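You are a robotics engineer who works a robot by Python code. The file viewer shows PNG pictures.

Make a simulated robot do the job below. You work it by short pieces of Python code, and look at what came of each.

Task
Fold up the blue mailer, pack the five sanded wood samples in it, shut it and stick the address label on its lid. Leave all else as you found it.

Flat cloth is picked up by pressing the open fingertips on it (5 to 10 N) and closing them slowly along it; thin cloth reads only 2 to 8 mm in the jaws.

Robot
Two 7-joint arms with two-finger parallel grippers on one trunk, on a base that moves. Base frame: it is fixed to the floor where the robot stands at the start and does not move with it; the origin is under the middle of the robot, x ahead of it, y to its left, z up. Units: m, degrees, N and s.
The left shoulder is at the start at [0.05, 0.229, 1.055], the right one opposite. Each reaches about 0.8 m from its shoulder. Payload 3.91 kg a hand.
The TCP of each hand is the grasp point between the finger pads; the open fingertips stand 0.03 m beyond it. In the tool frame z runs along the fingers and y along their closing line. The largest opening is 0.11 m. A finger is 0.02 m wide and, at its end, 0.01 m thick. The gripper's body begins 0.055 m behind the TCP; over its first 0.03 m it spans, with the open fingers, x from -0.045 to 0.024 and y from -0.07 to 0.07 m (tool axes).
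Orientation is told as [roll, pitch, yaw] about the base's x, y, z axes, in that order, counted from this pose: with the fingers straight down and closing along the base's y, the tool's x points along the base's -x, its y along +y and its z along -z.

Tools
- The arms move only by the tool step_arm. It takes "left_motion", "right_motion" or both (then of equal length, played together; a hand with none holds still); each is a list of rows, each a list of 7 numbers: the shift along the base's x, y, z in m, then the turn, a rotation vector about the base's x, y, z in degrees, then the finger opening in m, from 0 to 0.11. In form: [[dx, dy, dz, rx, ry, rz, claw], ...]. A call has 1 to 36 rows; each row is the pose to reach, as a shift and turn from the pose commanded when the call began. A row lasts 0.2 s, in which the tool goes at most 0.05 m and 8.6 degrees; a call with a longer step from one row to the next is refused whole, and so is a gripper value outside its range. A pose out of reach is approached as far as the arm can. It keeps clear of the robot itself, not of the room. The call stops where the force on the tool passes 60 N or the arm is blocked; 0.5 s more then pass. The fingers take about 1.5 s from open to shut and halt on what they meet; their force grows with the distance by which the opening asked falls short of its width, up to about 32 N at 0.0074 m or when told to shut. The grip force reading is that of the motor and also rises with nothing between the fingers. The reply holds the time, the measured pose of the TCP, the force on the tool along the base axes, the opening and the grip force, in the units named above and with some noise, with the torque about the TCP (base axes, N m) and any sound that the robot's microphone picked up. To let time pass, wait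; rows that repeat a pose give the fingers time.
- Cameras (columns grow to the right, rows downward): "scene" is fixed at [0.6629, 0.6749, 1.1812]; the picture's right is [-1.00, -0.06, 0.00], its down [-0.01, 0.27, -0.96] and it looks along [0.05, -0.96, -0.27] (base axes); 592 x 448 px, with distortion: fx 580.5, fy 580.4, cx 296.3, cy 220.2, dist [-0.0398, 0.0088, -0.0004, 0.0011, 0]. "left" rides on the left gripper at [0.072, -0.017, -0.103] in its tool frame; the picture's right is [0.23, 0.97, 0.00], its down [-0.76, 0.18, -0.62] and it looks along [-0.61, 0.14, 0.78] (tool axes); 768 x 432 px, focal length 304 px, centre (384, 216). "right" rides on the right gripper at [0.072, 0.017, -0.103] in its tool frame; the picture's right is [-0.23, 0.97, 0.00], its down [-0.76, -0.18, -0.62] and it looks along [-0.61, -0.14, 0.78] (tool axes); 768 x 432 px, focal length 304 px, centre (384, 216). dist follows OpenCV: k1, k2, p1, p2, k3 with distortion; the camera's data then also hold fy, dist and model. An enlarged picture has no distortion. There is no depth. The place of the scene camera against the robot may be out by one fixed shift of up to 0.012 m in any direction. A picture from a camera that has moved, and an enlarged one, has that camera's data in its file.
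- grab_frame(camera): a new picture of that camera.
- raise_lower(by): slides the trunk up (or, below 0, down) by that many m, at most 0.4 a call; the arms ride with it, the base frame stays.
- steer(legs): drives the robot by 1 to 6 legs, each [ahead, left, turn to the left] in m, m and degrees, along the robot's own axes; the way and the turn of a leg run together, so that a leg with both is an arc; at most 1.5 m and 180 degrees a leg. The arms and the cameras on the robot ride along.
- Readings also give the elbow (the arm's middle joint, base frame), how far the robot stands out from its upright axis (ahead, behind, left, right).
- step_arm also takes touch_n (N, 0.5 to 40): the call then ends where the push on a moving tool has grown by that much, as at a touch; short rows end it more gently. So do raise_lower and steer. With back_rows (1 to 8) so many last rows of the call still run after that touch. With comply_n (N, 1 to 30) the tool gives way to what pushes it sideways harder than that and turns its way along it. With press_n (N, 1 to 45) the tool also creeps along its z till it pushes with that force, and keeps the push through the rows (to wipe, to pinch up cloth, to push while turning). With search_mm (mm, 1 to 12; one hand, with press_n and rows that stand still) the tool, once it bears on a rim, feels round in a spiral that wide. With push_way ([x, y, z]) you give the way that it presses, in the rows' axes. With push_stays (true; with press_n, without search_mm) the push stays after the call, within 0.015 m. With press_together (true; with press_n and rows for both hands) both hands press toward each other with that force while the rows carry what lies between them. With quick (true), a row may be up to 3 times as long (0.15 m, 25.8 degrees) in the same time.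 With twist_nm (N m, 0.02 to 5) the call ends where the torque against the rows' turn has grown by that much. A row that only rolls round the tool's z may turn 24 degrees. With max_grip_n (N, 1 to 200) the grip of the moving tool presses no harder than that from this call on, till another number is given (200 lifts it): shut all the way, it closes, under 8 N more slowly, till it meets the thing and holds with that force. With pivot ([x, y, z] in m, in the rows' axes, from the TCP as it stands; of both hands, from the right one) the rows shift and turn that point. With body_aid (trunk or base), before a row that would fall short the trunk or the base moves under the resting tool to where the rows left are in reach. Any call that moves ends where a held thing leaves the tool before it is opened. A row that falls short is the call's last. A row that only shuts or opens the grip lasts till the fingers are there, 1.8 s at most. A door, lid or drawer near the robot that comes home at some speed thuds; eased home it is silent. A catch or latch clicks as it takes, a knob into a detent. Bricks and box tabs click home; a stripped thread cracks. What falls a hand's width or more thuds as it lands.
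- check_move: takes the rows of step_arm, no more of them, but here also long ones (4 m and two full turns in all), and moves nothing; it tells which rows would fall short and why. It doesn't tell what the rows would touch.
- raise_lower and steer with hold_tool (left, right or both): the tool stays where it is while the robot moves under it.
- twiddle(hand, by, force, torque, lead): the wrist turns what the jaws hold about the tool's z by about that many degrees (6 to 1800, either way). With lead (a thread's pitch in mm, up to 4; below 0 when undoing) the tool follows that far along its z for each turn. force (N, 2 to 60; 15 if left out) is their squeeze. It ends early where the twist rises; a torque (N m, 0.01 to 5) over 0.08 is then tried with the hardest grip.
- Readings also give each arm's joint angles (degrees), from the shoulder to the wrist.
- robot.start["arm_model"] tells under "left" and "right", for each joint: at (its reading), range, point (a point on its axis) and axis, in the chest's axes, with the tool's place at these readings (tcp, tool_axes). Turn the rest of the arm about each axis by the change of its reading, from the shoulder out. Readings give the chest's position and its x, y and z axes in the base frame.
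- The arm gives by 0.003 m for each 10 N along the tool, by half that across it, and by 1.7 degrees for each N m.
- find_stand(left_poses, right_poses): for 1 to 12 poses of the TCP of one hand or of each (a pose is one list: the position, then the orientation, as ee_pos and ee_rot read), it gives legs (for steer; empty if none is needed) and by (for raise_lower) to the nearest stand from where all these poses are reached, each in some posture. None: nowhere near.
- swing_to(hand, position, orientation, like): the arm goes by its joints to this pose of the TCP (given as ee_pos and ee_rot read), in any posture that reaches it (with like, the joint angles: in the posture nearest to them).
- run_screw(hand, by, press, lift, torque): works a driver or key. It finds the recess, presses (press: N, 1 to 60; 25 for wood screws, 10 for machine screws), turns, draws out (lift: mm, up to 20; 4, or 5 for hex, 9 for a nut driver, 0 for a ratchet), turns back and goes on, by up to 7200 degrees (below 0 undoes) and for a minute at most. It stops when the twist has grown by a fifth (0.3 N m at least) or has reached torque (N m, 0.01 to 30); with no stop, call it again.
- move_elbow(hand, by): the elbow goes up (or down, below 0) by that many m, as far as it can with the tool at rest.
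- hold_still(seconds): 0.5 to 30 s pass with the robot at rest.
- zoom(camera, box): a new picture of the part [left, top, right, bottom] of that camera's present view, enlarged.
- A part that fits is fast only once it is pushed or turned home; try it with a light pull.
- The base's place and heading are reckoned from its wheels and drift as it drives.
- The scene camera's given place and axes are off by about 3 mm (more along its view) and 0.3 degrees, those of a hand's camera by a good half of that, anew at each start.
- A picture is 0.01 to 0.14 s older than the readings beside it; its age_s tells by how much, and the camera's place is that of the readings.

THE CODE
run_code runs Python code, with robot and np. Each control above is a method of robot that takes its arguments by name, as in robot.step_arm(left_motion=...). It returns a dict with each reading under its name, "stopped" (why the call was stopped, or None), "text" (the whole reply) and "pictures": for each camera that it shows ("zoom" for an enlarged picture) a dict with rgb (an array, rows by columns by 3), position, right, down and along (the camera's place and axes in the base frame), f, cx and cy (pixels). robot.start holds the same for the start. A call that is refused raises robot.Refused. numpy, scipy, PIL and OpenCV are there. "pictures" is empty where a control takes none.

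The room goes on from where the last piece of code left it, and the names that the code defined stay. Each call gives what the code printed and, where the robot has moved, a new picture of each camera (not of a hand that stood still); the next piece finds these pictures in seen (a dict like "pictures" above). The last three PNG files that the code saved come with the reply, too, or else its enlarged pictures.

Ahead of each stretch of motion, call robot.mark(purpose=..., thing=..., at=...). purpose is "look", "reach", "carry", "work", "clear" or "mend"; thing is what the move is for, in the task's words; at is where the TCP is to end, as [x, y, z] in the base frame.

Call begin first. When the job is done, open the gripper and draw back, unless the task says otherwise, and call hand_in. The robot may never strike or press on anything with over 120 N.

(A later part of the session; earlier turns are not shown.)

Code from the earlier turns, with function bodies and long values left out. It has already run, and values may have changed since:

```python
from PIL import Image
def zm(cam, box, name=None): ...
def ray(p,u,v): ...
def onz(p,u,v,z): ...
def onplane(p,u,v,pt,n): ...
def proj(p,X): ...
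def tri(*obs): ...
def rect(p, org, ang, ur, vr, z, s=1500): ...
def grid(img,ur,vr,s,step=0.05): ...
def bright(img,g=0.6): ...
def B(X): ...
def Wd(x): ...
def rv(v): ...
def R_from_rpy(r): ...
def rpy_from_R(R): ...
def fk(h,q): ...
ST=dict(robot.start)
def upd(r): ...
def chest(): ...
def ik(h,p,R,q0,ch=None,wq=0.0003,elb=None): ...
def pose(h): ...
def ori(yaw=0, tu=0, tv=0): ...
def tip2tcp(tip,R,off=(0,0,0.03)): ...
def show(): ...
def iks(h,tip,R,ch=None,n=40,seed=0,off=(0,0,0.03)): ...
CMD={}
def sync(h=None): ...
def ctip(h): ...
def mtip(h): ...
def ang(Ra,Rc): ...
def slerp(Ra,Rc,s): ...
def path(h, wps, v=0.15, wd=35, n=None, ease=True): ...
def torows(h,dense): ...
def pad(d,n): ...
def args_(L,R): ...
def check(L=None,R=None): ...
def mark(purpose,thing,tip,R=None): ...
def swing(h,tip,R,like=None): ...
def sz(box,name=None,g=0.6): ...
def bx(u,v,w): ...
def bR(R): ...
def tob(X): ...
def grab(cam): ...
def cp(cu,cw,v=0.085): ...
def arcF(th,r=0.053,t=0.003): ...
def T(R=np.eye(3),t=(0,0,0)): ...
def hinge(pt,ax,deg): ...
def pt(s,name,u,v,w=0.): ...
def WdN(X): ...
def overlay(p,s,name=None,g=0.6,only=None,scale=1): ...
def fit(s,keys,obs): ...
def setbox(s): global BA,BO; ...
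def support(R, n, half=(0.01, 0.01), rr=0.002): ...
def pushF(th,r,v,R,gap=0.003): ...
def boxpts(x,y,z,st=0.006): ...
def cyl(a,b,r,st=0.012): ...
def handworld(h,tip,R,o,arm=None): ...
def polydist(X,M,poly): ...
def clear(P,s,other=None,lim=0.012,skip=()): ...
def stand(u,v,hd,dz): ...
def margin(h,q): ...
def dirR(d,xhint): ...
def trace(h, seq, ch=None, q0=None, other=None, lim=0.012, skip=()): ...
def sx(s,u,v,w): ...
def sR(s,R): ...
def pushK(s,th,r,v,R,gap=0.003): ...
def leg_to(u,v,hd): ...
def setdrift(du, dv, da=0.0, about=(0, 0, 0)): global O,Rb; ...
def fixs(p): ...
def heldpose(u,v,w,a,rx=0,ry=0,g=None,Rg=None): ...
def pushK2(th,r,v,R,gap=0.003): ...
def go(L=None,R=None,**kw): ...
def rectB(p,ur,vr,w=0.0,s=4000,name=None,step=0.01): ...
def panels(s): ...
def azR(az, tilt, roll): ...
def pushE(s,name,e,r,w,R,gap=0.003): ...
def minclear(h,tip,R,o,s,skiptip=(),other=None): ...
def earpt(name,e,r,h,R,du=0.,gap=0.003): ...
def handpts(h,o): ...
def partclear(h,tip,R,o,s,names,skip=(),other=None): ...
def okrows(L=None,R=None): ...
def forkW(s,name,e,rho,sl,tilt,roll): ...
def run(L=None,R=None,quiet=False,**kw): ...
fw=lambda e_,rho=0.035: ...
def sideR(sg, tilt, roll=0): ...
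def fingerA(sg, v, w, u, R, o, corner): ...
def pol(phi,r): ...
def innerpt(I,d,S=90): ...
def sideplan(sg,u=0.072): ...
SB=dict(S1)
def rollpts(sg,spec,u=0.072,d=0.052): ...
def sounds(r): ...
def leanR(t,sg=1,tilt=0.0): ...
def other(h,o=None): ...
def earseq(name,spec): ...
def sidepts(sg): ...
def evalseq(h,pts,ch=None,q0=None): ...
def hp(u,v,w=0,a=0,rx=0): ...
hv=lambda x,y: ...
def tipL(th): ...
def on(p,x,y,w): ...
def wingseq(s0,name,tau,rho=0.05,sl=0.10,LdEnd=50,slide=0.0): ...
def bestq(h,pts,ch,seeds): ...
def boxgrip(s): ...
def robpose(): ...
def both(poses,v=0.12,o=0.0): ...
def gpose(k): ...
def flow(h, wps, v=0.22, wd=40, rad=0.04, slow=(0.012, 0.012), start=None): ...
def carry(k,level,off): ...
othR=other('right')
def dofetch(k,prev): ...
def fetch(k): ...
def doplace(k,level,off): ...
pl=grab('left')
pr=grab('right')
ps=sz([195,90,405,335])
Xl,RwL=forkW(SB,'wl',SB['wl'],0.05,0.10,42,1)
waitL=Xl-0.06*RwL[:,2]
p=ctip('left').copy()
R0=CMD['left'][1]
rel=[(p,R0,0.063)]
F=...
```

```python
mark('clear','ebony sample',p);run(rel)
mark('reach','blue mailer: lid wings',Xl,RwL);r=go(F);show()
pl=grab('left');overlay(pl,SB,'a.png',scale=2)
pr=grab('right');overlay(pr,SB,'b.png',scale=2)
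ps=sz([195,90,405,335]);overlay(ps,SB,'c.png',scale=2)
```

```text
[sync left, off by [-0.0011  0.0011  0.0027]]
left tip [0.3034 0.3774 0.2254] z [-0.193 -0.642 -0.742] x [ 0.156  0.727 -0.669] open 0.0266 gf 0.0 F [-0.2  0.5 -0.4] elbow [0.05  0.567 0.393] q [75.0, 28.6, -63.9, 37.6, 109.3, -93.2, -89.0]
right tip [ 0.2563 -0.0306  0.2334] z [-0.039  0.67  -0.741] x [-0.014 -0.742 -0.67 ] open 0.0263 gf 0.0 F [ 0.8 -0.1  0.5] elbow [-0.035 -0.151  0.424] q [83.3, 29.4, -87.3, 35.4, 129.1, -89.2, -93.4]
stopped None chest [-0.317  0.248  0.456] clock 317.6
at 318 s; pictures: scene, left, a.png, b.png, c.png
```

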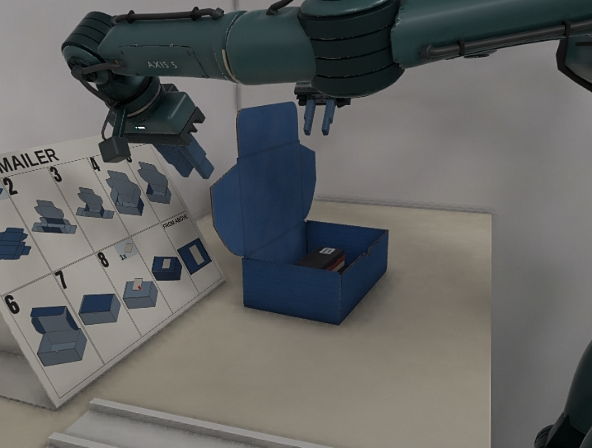

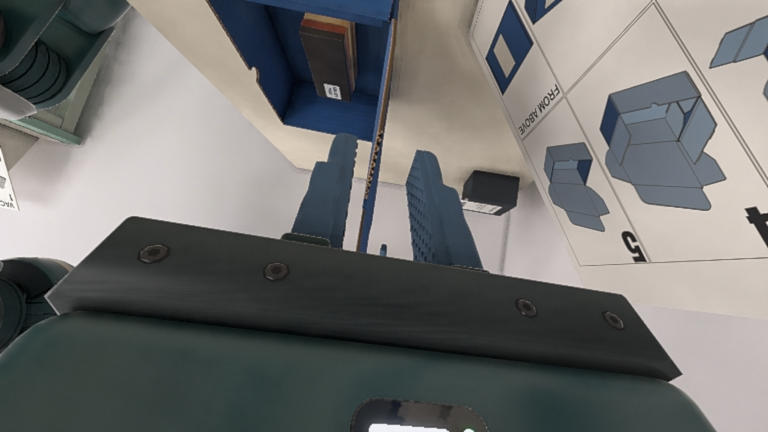

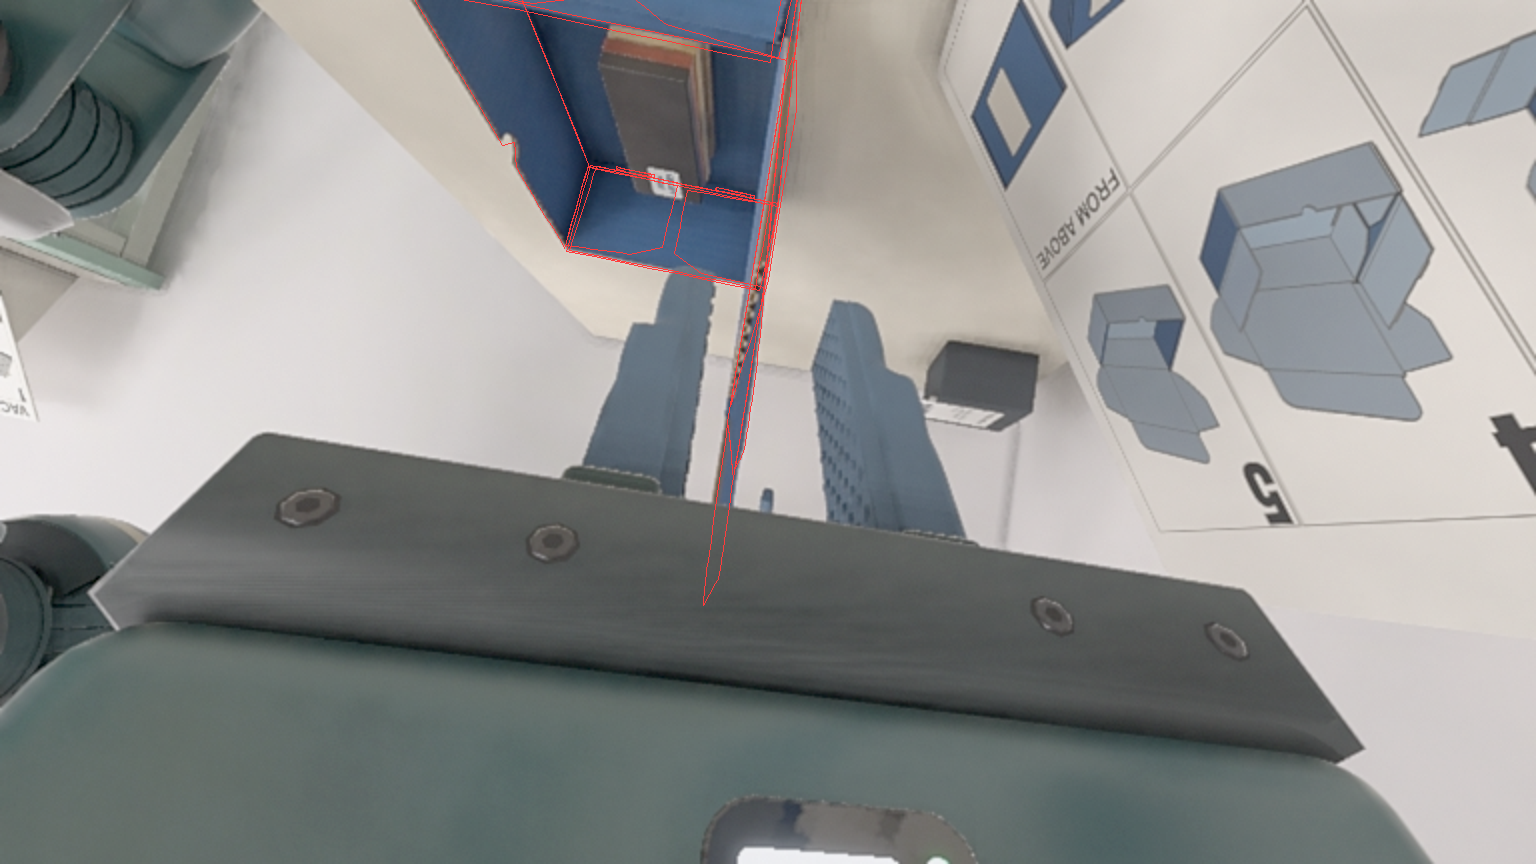

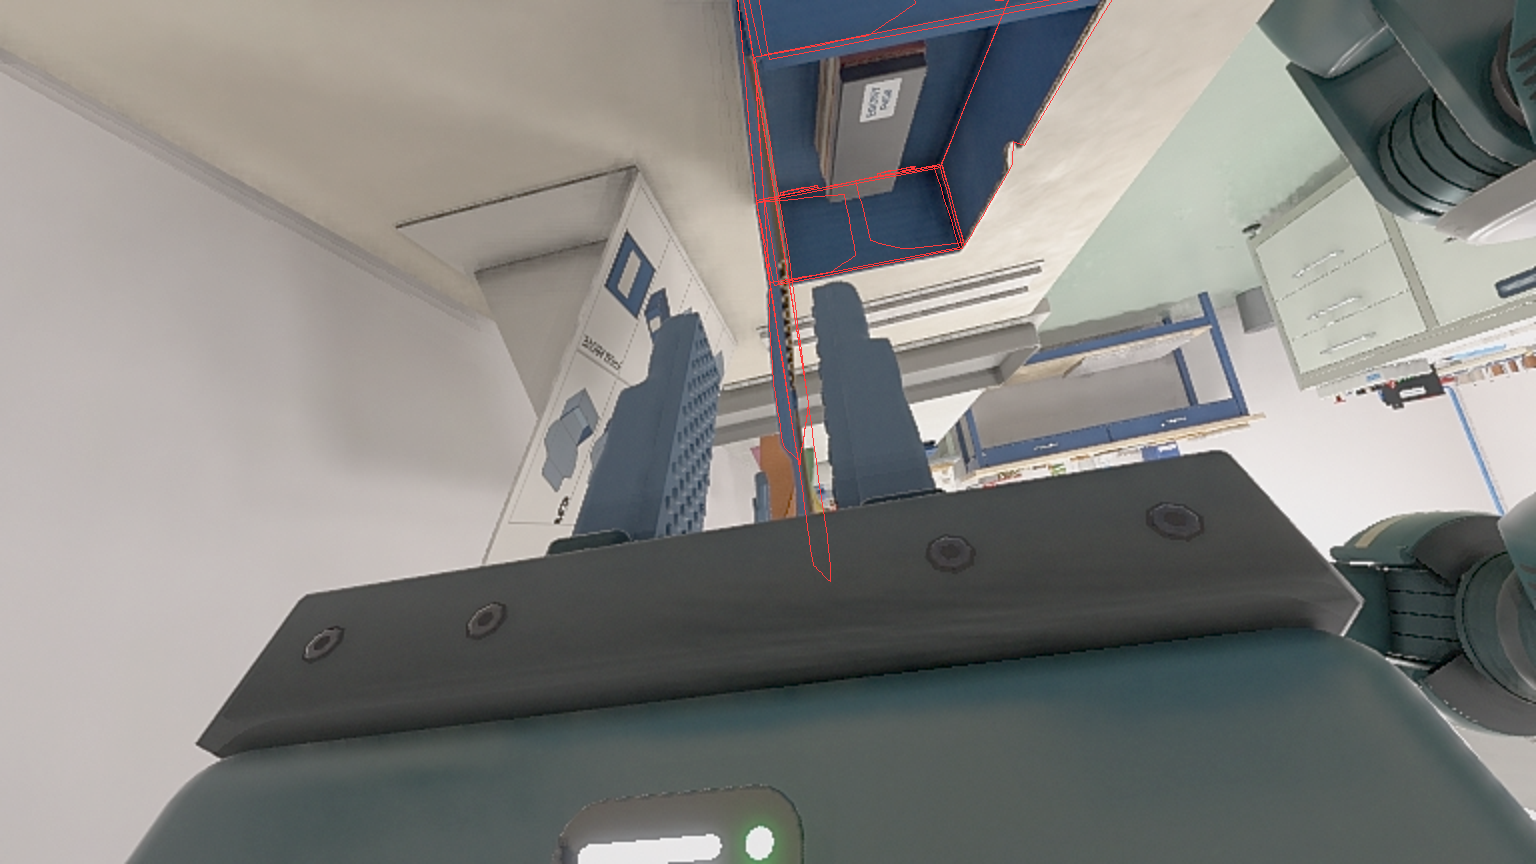

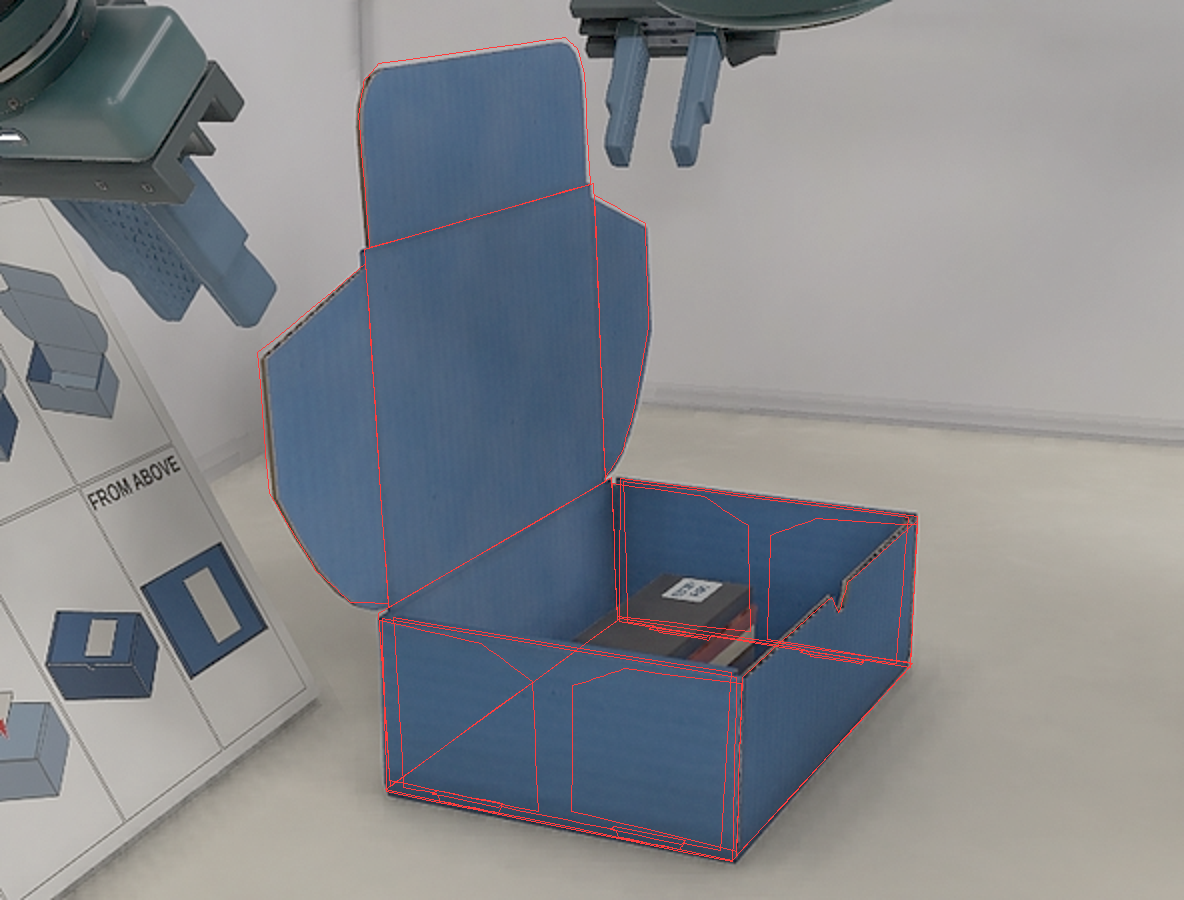

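```python
SB.update(wl=-6,wr=-3,Ld=0,Tk=0);setbox(SB)
RHO,SL,TAU=0.049,0.098,42
def wpose(s,n,o=0.0): X,R=forkW(s,n,s[n],RHO,SL,TAU,1);return X,R,o
def states(keys,dur):
    # keys: list of dicts, dur: seconds between them -> one state per row
    out=[]
    for a,b,d in zip(keys[:-1],keys[1:],dur):
        n=int(round(d/0.2))
        for i in range(1,n+1): out.append({k:a[k]+(b[k]-a[k])*i/n for k in a})
    return out
k0=dict(SB);ks=[k0,dict(k0,wl=0,wr=1),dict(k0,wl=88,wr=88),dict(k0,wl=95,wr=95,Ld=3),dict(k0,wl=96,wr=96,Ld=9,K=88),dict(k0,wl=94,wr=94,Ld=45,K=89),dict(k0,wl=93,wr=93,Ld=48.5,K=89)]
WS=states(ks,[0.4,2.6,0.2,0.2,1.4,0.4])
Lin=path('left',[wpose(SB,'wl',0.024)],v=0.1);Rin=path('right',[wpose(SB,'wr',0.024)],v=0.1,n=len(Lin)-1)
Lw=[wpose(s,'wl') for s in WS];Rw_=[wpose(s,'wr') for s in WS]
print(len(Lin),len(Rin),len(WS))
idx=[0,5,10,14,16,19,22,25]
trace('left',[(str(i),*Lw[i][:2],0.003,WS[i]) for i in idx],skip=('wl',),lim=0.015);trace('right',[(str(i),*Rw_[i][:2],0.003,WS[i]) for i in idx],skip=('wr',),lim=0.015)
print(okrows(Lin+Lw,Rin+Rw_))
for t in (0,30,60,90,100,106): print(t,clear(handworld('left',*Lw[-1][:2],0.003),dict(WS[-1],Tk=t),None,0.02,('wl','Sl','Il','eFl','eKl','F')))
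```

```text
5 5 26
0 q [ 68  30 -64  48 108 -82 -81] m32  elb [0.04 0.57 0.36] 
5 q [ 59  47 -63  86  93 -57 -35] m57  elb [-0.02  0.66  0.35] 
10 q [ 47  45 -55 109  47 -63  26] m35  elb [-0.04  0.65  0.31] 
14 q [ 46  31 -57 111  22 -86  58] m28  elb [-0.02  0.59  0.27] 
16 q [ 40  29 -62 115   4 -89  70] m26  elb [-0.04  0.58  0.25] 
19 q [ 32  33 -71 117 -22 -81  82] m26  elb [-0.07  0.6   0.23] 
22 q [ 27  33 -79 109 -49 -77  98] m34  elb [-0.1   0.61  0.22] 
25 q [ 26  32 -84 101 -63 -77 109] m37  elb [-0.1   0.6   0.21] cam-table:12
0 q [ 77  33 -88  52 128 -72 -82] m36  elb [-0.05 -0.17  0.4 ] 
5 q [ 81  49 -96  87 110 -41 -36] m50  elb [-0.11 -0.23  0.42] 
10 q [ 68  49 -83 109  50 -52  40] m35  elb [-0.12 -0.23  0.38] 
14 q [ 66  36 -82 110  32 -78  74] m33  elb [-0.08 -0.18  0.35] 
16 q [ 61  33 -85 114  14 -87  88] m28  elb [-0.08 -0.17  0.32] 
19 q [ 54  34 -94 117 -13 -87  99] m27  elb [-0.1  -0.17  0.3 ] 
22 q [  48   32 -104  109  -38  -90  111] m25  elb [-0.12 -0.15  0.27] 
25 q [  45   29 -108  100  -50  -92  118] m23  elb [-0.12 -0.14  0.25] cam-table:12
OK
0 ['cam-table:12']
30 ['cam-table:12']
60 ['body-Tk:9', 'cam-table:12']
90 ['fing-Tk:10', 'brk-Tk:10', 'cam-table:12']
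100 ['fing-Tk:3', 'brk-Tk:15', 'cam-table:12']
106 ['tip-Tk:14', 'fing-Tk:0', 'cam-table:12']
at 318 s; pictures: scene
```

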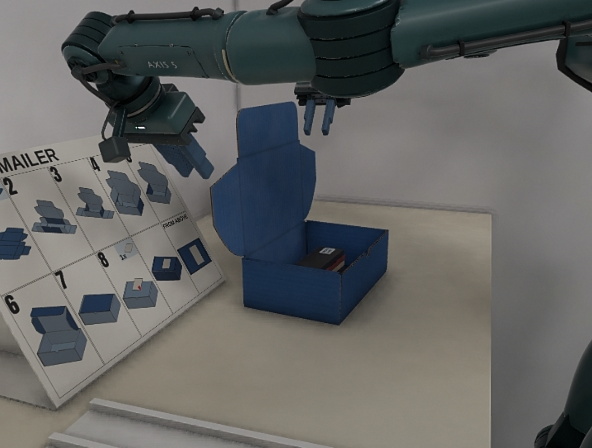

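```python
mark('reach','blue mailer: lid wings',*wpose(SB,'wl')[:2])
r=go(Lin+[wpose(SB,'wl')],Rin+[wpose(SB,'wr')],max_grip_n=22);show()
ps=sz([195,90,405,335]);overlay(ps,SB,'c.png',scale=2)
```

```text
left tip [0.2918 0.3358 0.1739] z [-0.183 -0.649 -0.738] x [ 0.134  0.727 -0.673] open 0.002 gf 19.6 F [ 0.  -0.4  0.5] elbow [0.043 0.559 0.361] q [68.6, 26.7, -63.4, 42.2, 107.8, -85.5, -86.2]
right tip [0.2492 0.0208 0.1755] z [ 0.015  0.672 -0.741] x [-0.08  -0.738 -0.67 ] open 0.0022 gf 19.4 F [-0.1  0.3  0.3] elbow [-0.047 -0.164  0.397] q [77.0, 31.8, -88.1, 49.6, 127.8, -73.6, -84.6]
stopped None chest [-0.315  0.247  0.458] clock 320.5
at 321 s; pictures: scene, right, left, c.png
```

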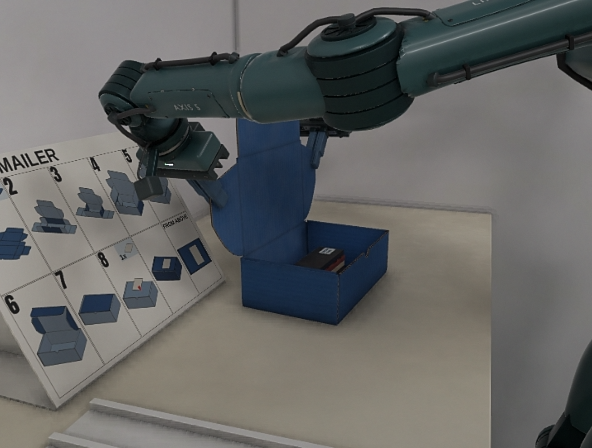

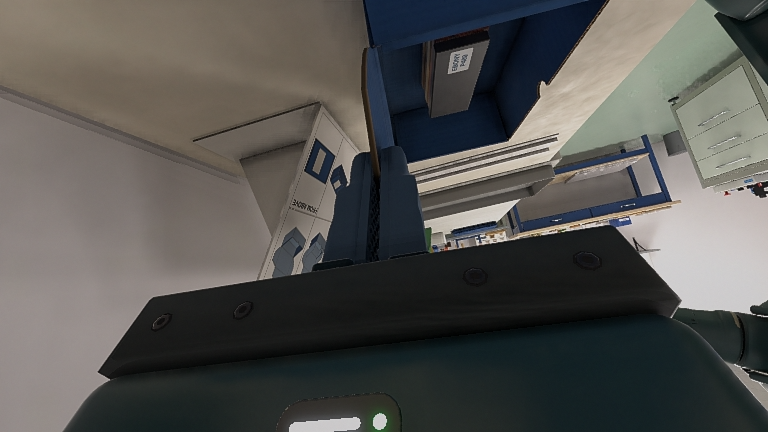

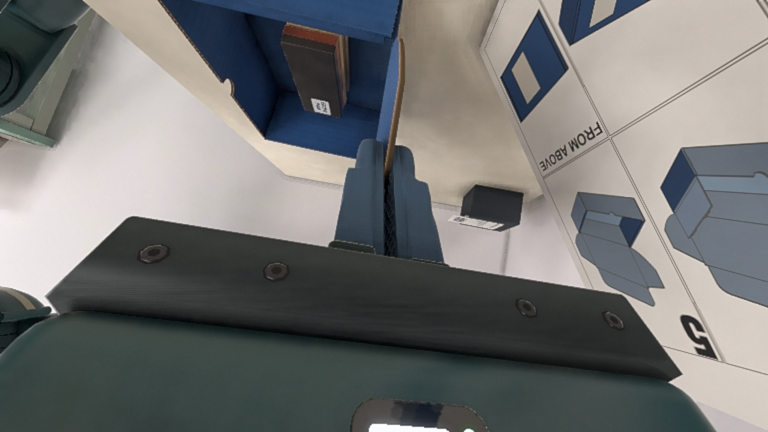

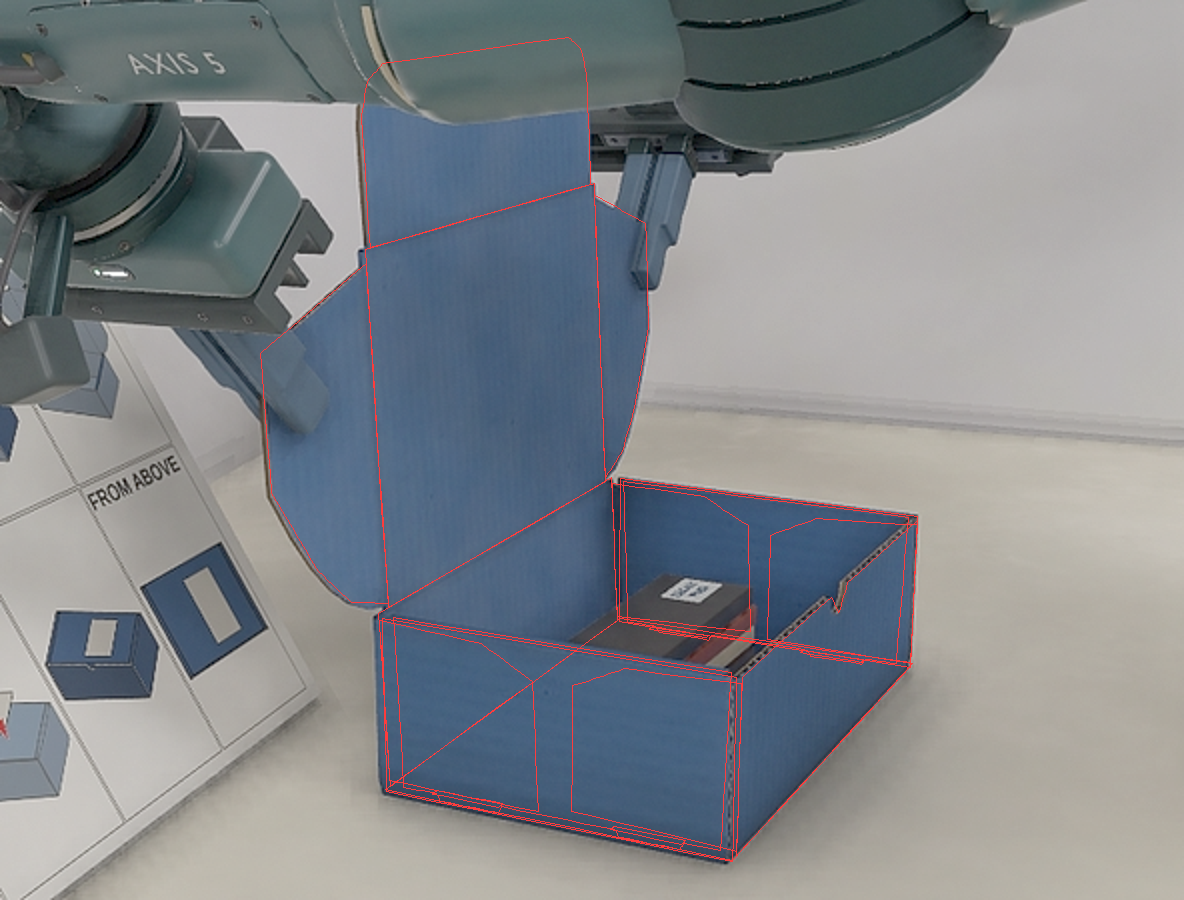

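```python
mark('work','blue mailer: lid wings',*Lw[15][:2])
r=go(Lw[:16],Rw_[:16]);show();print(ST['left_moment'],ST['right_moment'])
s=WS[15]
pl=grab('left');overlay(pl,s,'a.png',scale=2)
pr=grab('right');overlay(pr,s,'b.png',scale=2)
ps=sz([195,90,405,335]);overlay(ps,s,'c.png',scale=2)
```

```text
left tip [0.227  0.2916 0.1743] z [ 0.68  -0.025 -0.733] x [-0.732  0.018 -0.681] open 0.002 gf 19.9 F [1.  1.2 1.8] elbow [0.007 0.591 0.308] q [55.6, 32.1, -73.3, 111.0, 20.2, -87.0, 76.7]
right tip [0.1983 0.0767 0.177 ] z [ 0.664 -0.144 -0.734] x [-0.718  0.15  -0.679] open 0.0022 gf 19.1 F [ 0.3 -2.5 -1.2] elbow [-0.041 -0.166  0.418] q [82.8, 31.8, -104.3, 111.2, 33.3, -77.5, 97.6]
stopped None chest [-0.315  0.248  0.457] clock 324.2
[0.02, 0.03, -0.01] [-0.06, -0.14, -0.02]
at 324 s; pictures: scene, right, left, a.png, b.png, c.png
```

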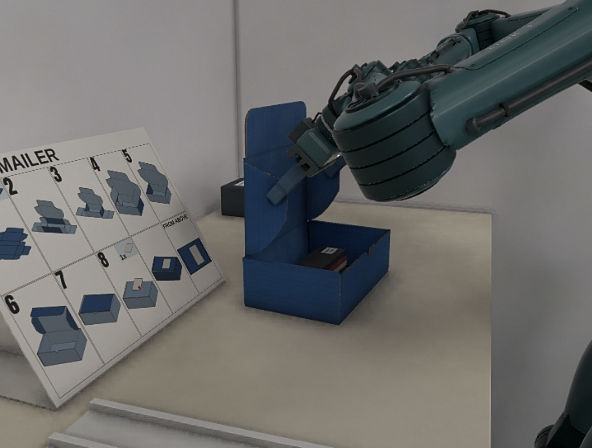

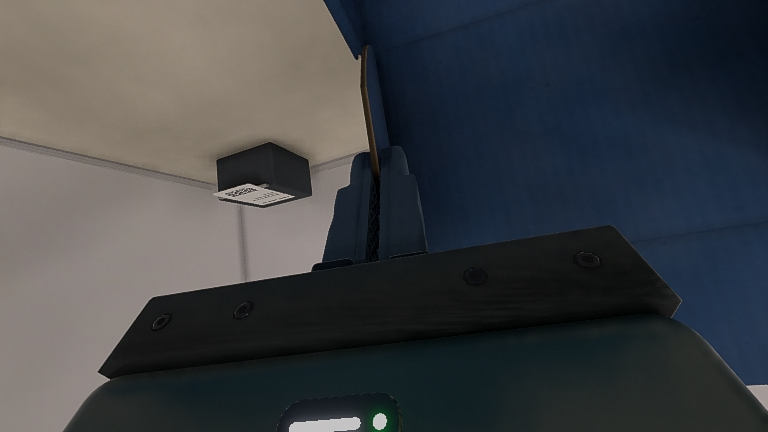

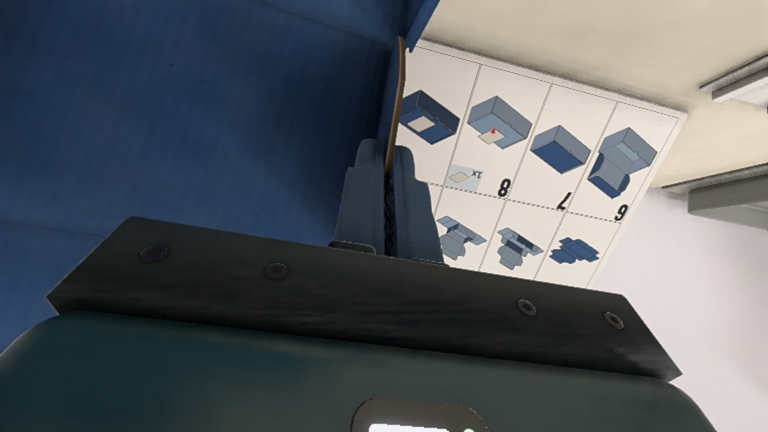

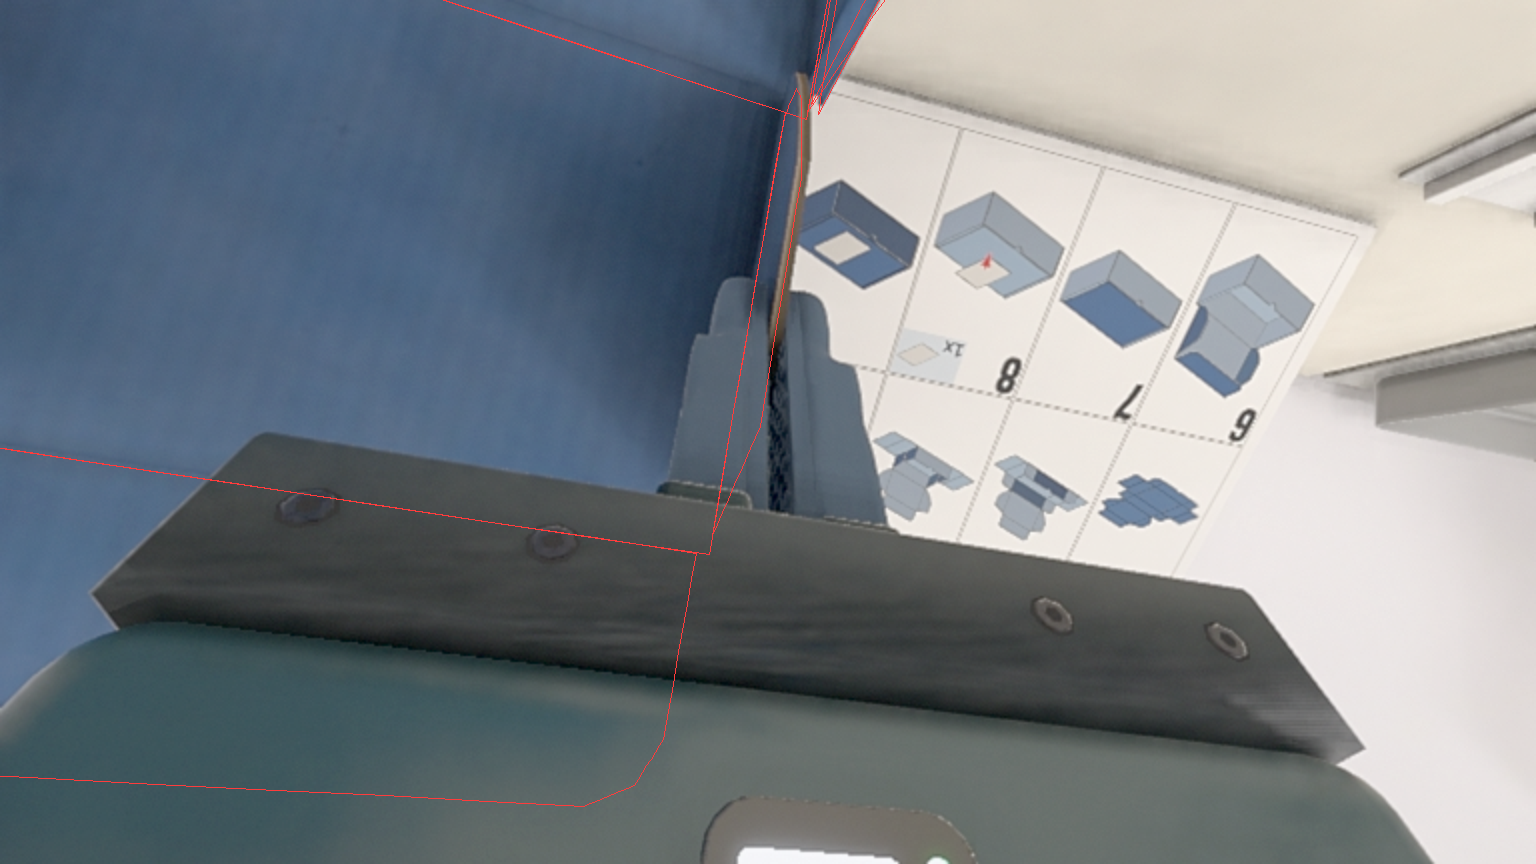

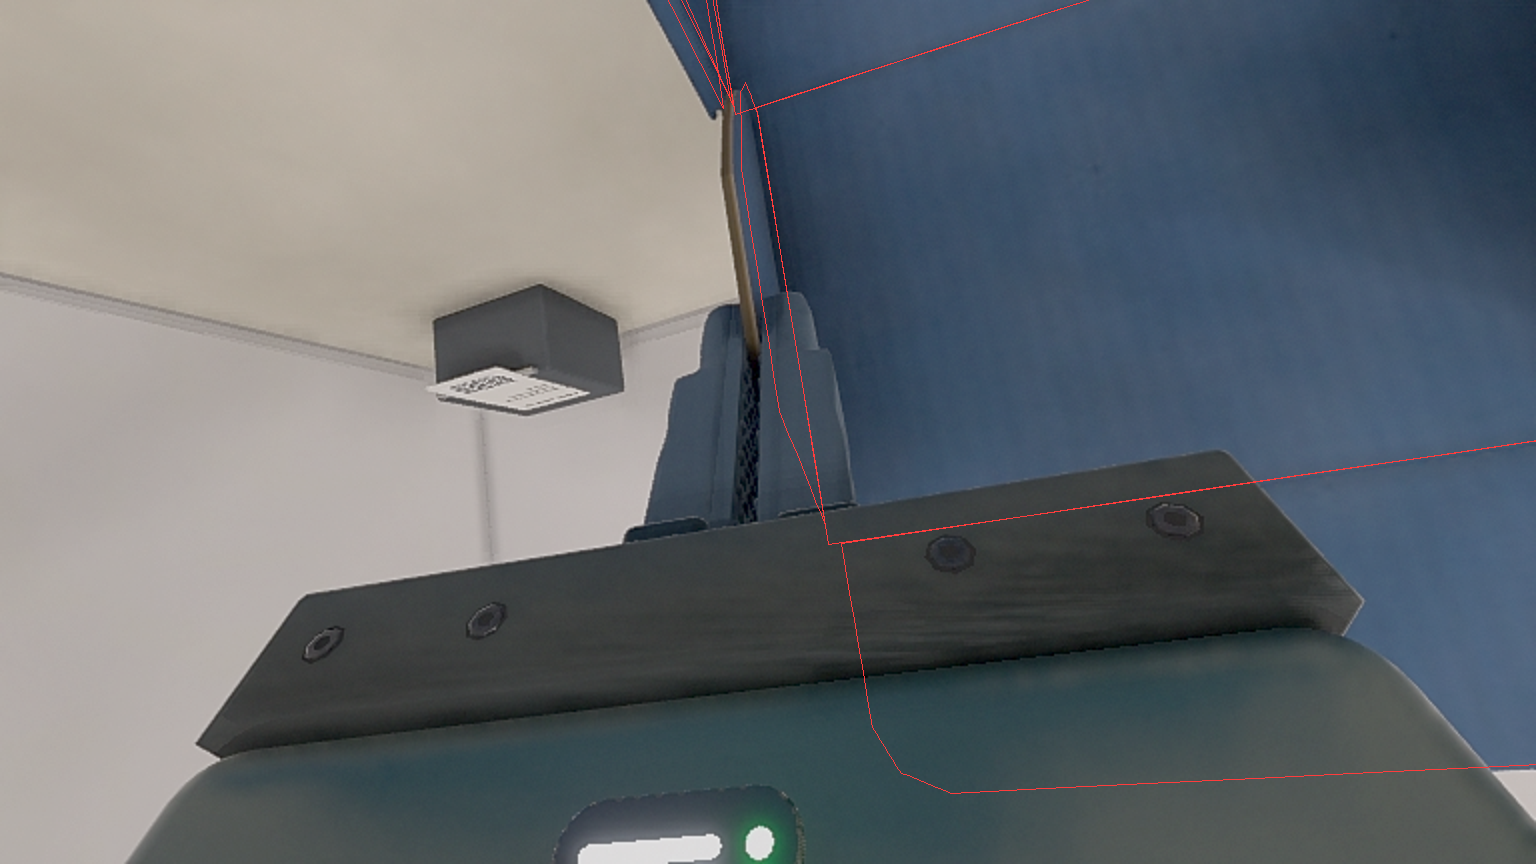

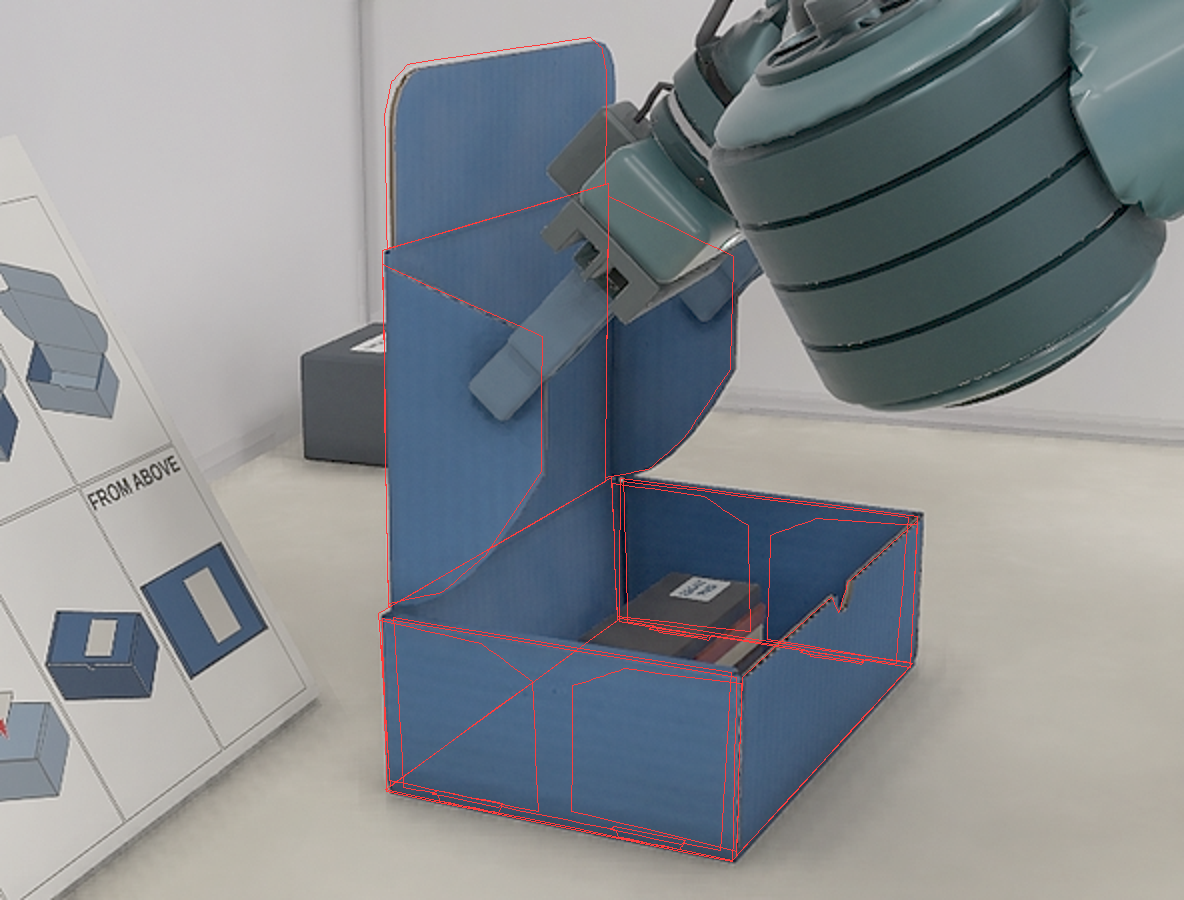

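```python
pLab=zm('right',[205,135,325,215]);Image.fromarray(bright(pLab['rgb'],0.7)).resize((1536,864),Image.BICUBIC).save('a.png')
mark('work','blue mailer: lid',*Lw[-1][:2])
r=go(Lw[16:],Rw_[16:]);show();print(ST['left_moment'],ST['right_moment'],sounds(r))
s=WS[-1]
pr=grab('right');overlay(pr,s,'b.png',scale=2)
ps=sz([215,110,435,335]);overlay(ps,s,'c.png',scale=2)
```

```text
left tip [0.1691 0.3007 0.1098] z [ 0.996 -0.091  0.   ] x [-0.004 -0.045 -0.999] open 0.002 gf 19.8 F [1.6 0.4 4.4] elbow [-0.057  0.595  0.237] q [36.5, 31.6, -97.5, 100.0, -56.8, -85.2, 114.4]
right tip [0.1397 0.0838 0.1119] z [ 0.988 -0.153 -0.009] x [-0.003  0.037 -0.999] open 0.0022 gf 19.4 F [ 0.2 -0.7 -2.2] elbow [-0.083 -0.129  0.282] q [54.3, 25.6, -120.6, 100.5, -42.0, -98.7, 124.1]
stopped None chest [-0.315  0.248  0.458] clock 326.7
[0.09, -0.14, 0.03] [-0.14, -0.09, -0.05] []
at 327 s; pictures: scene, right, left, a.png, b.png, c.png
```

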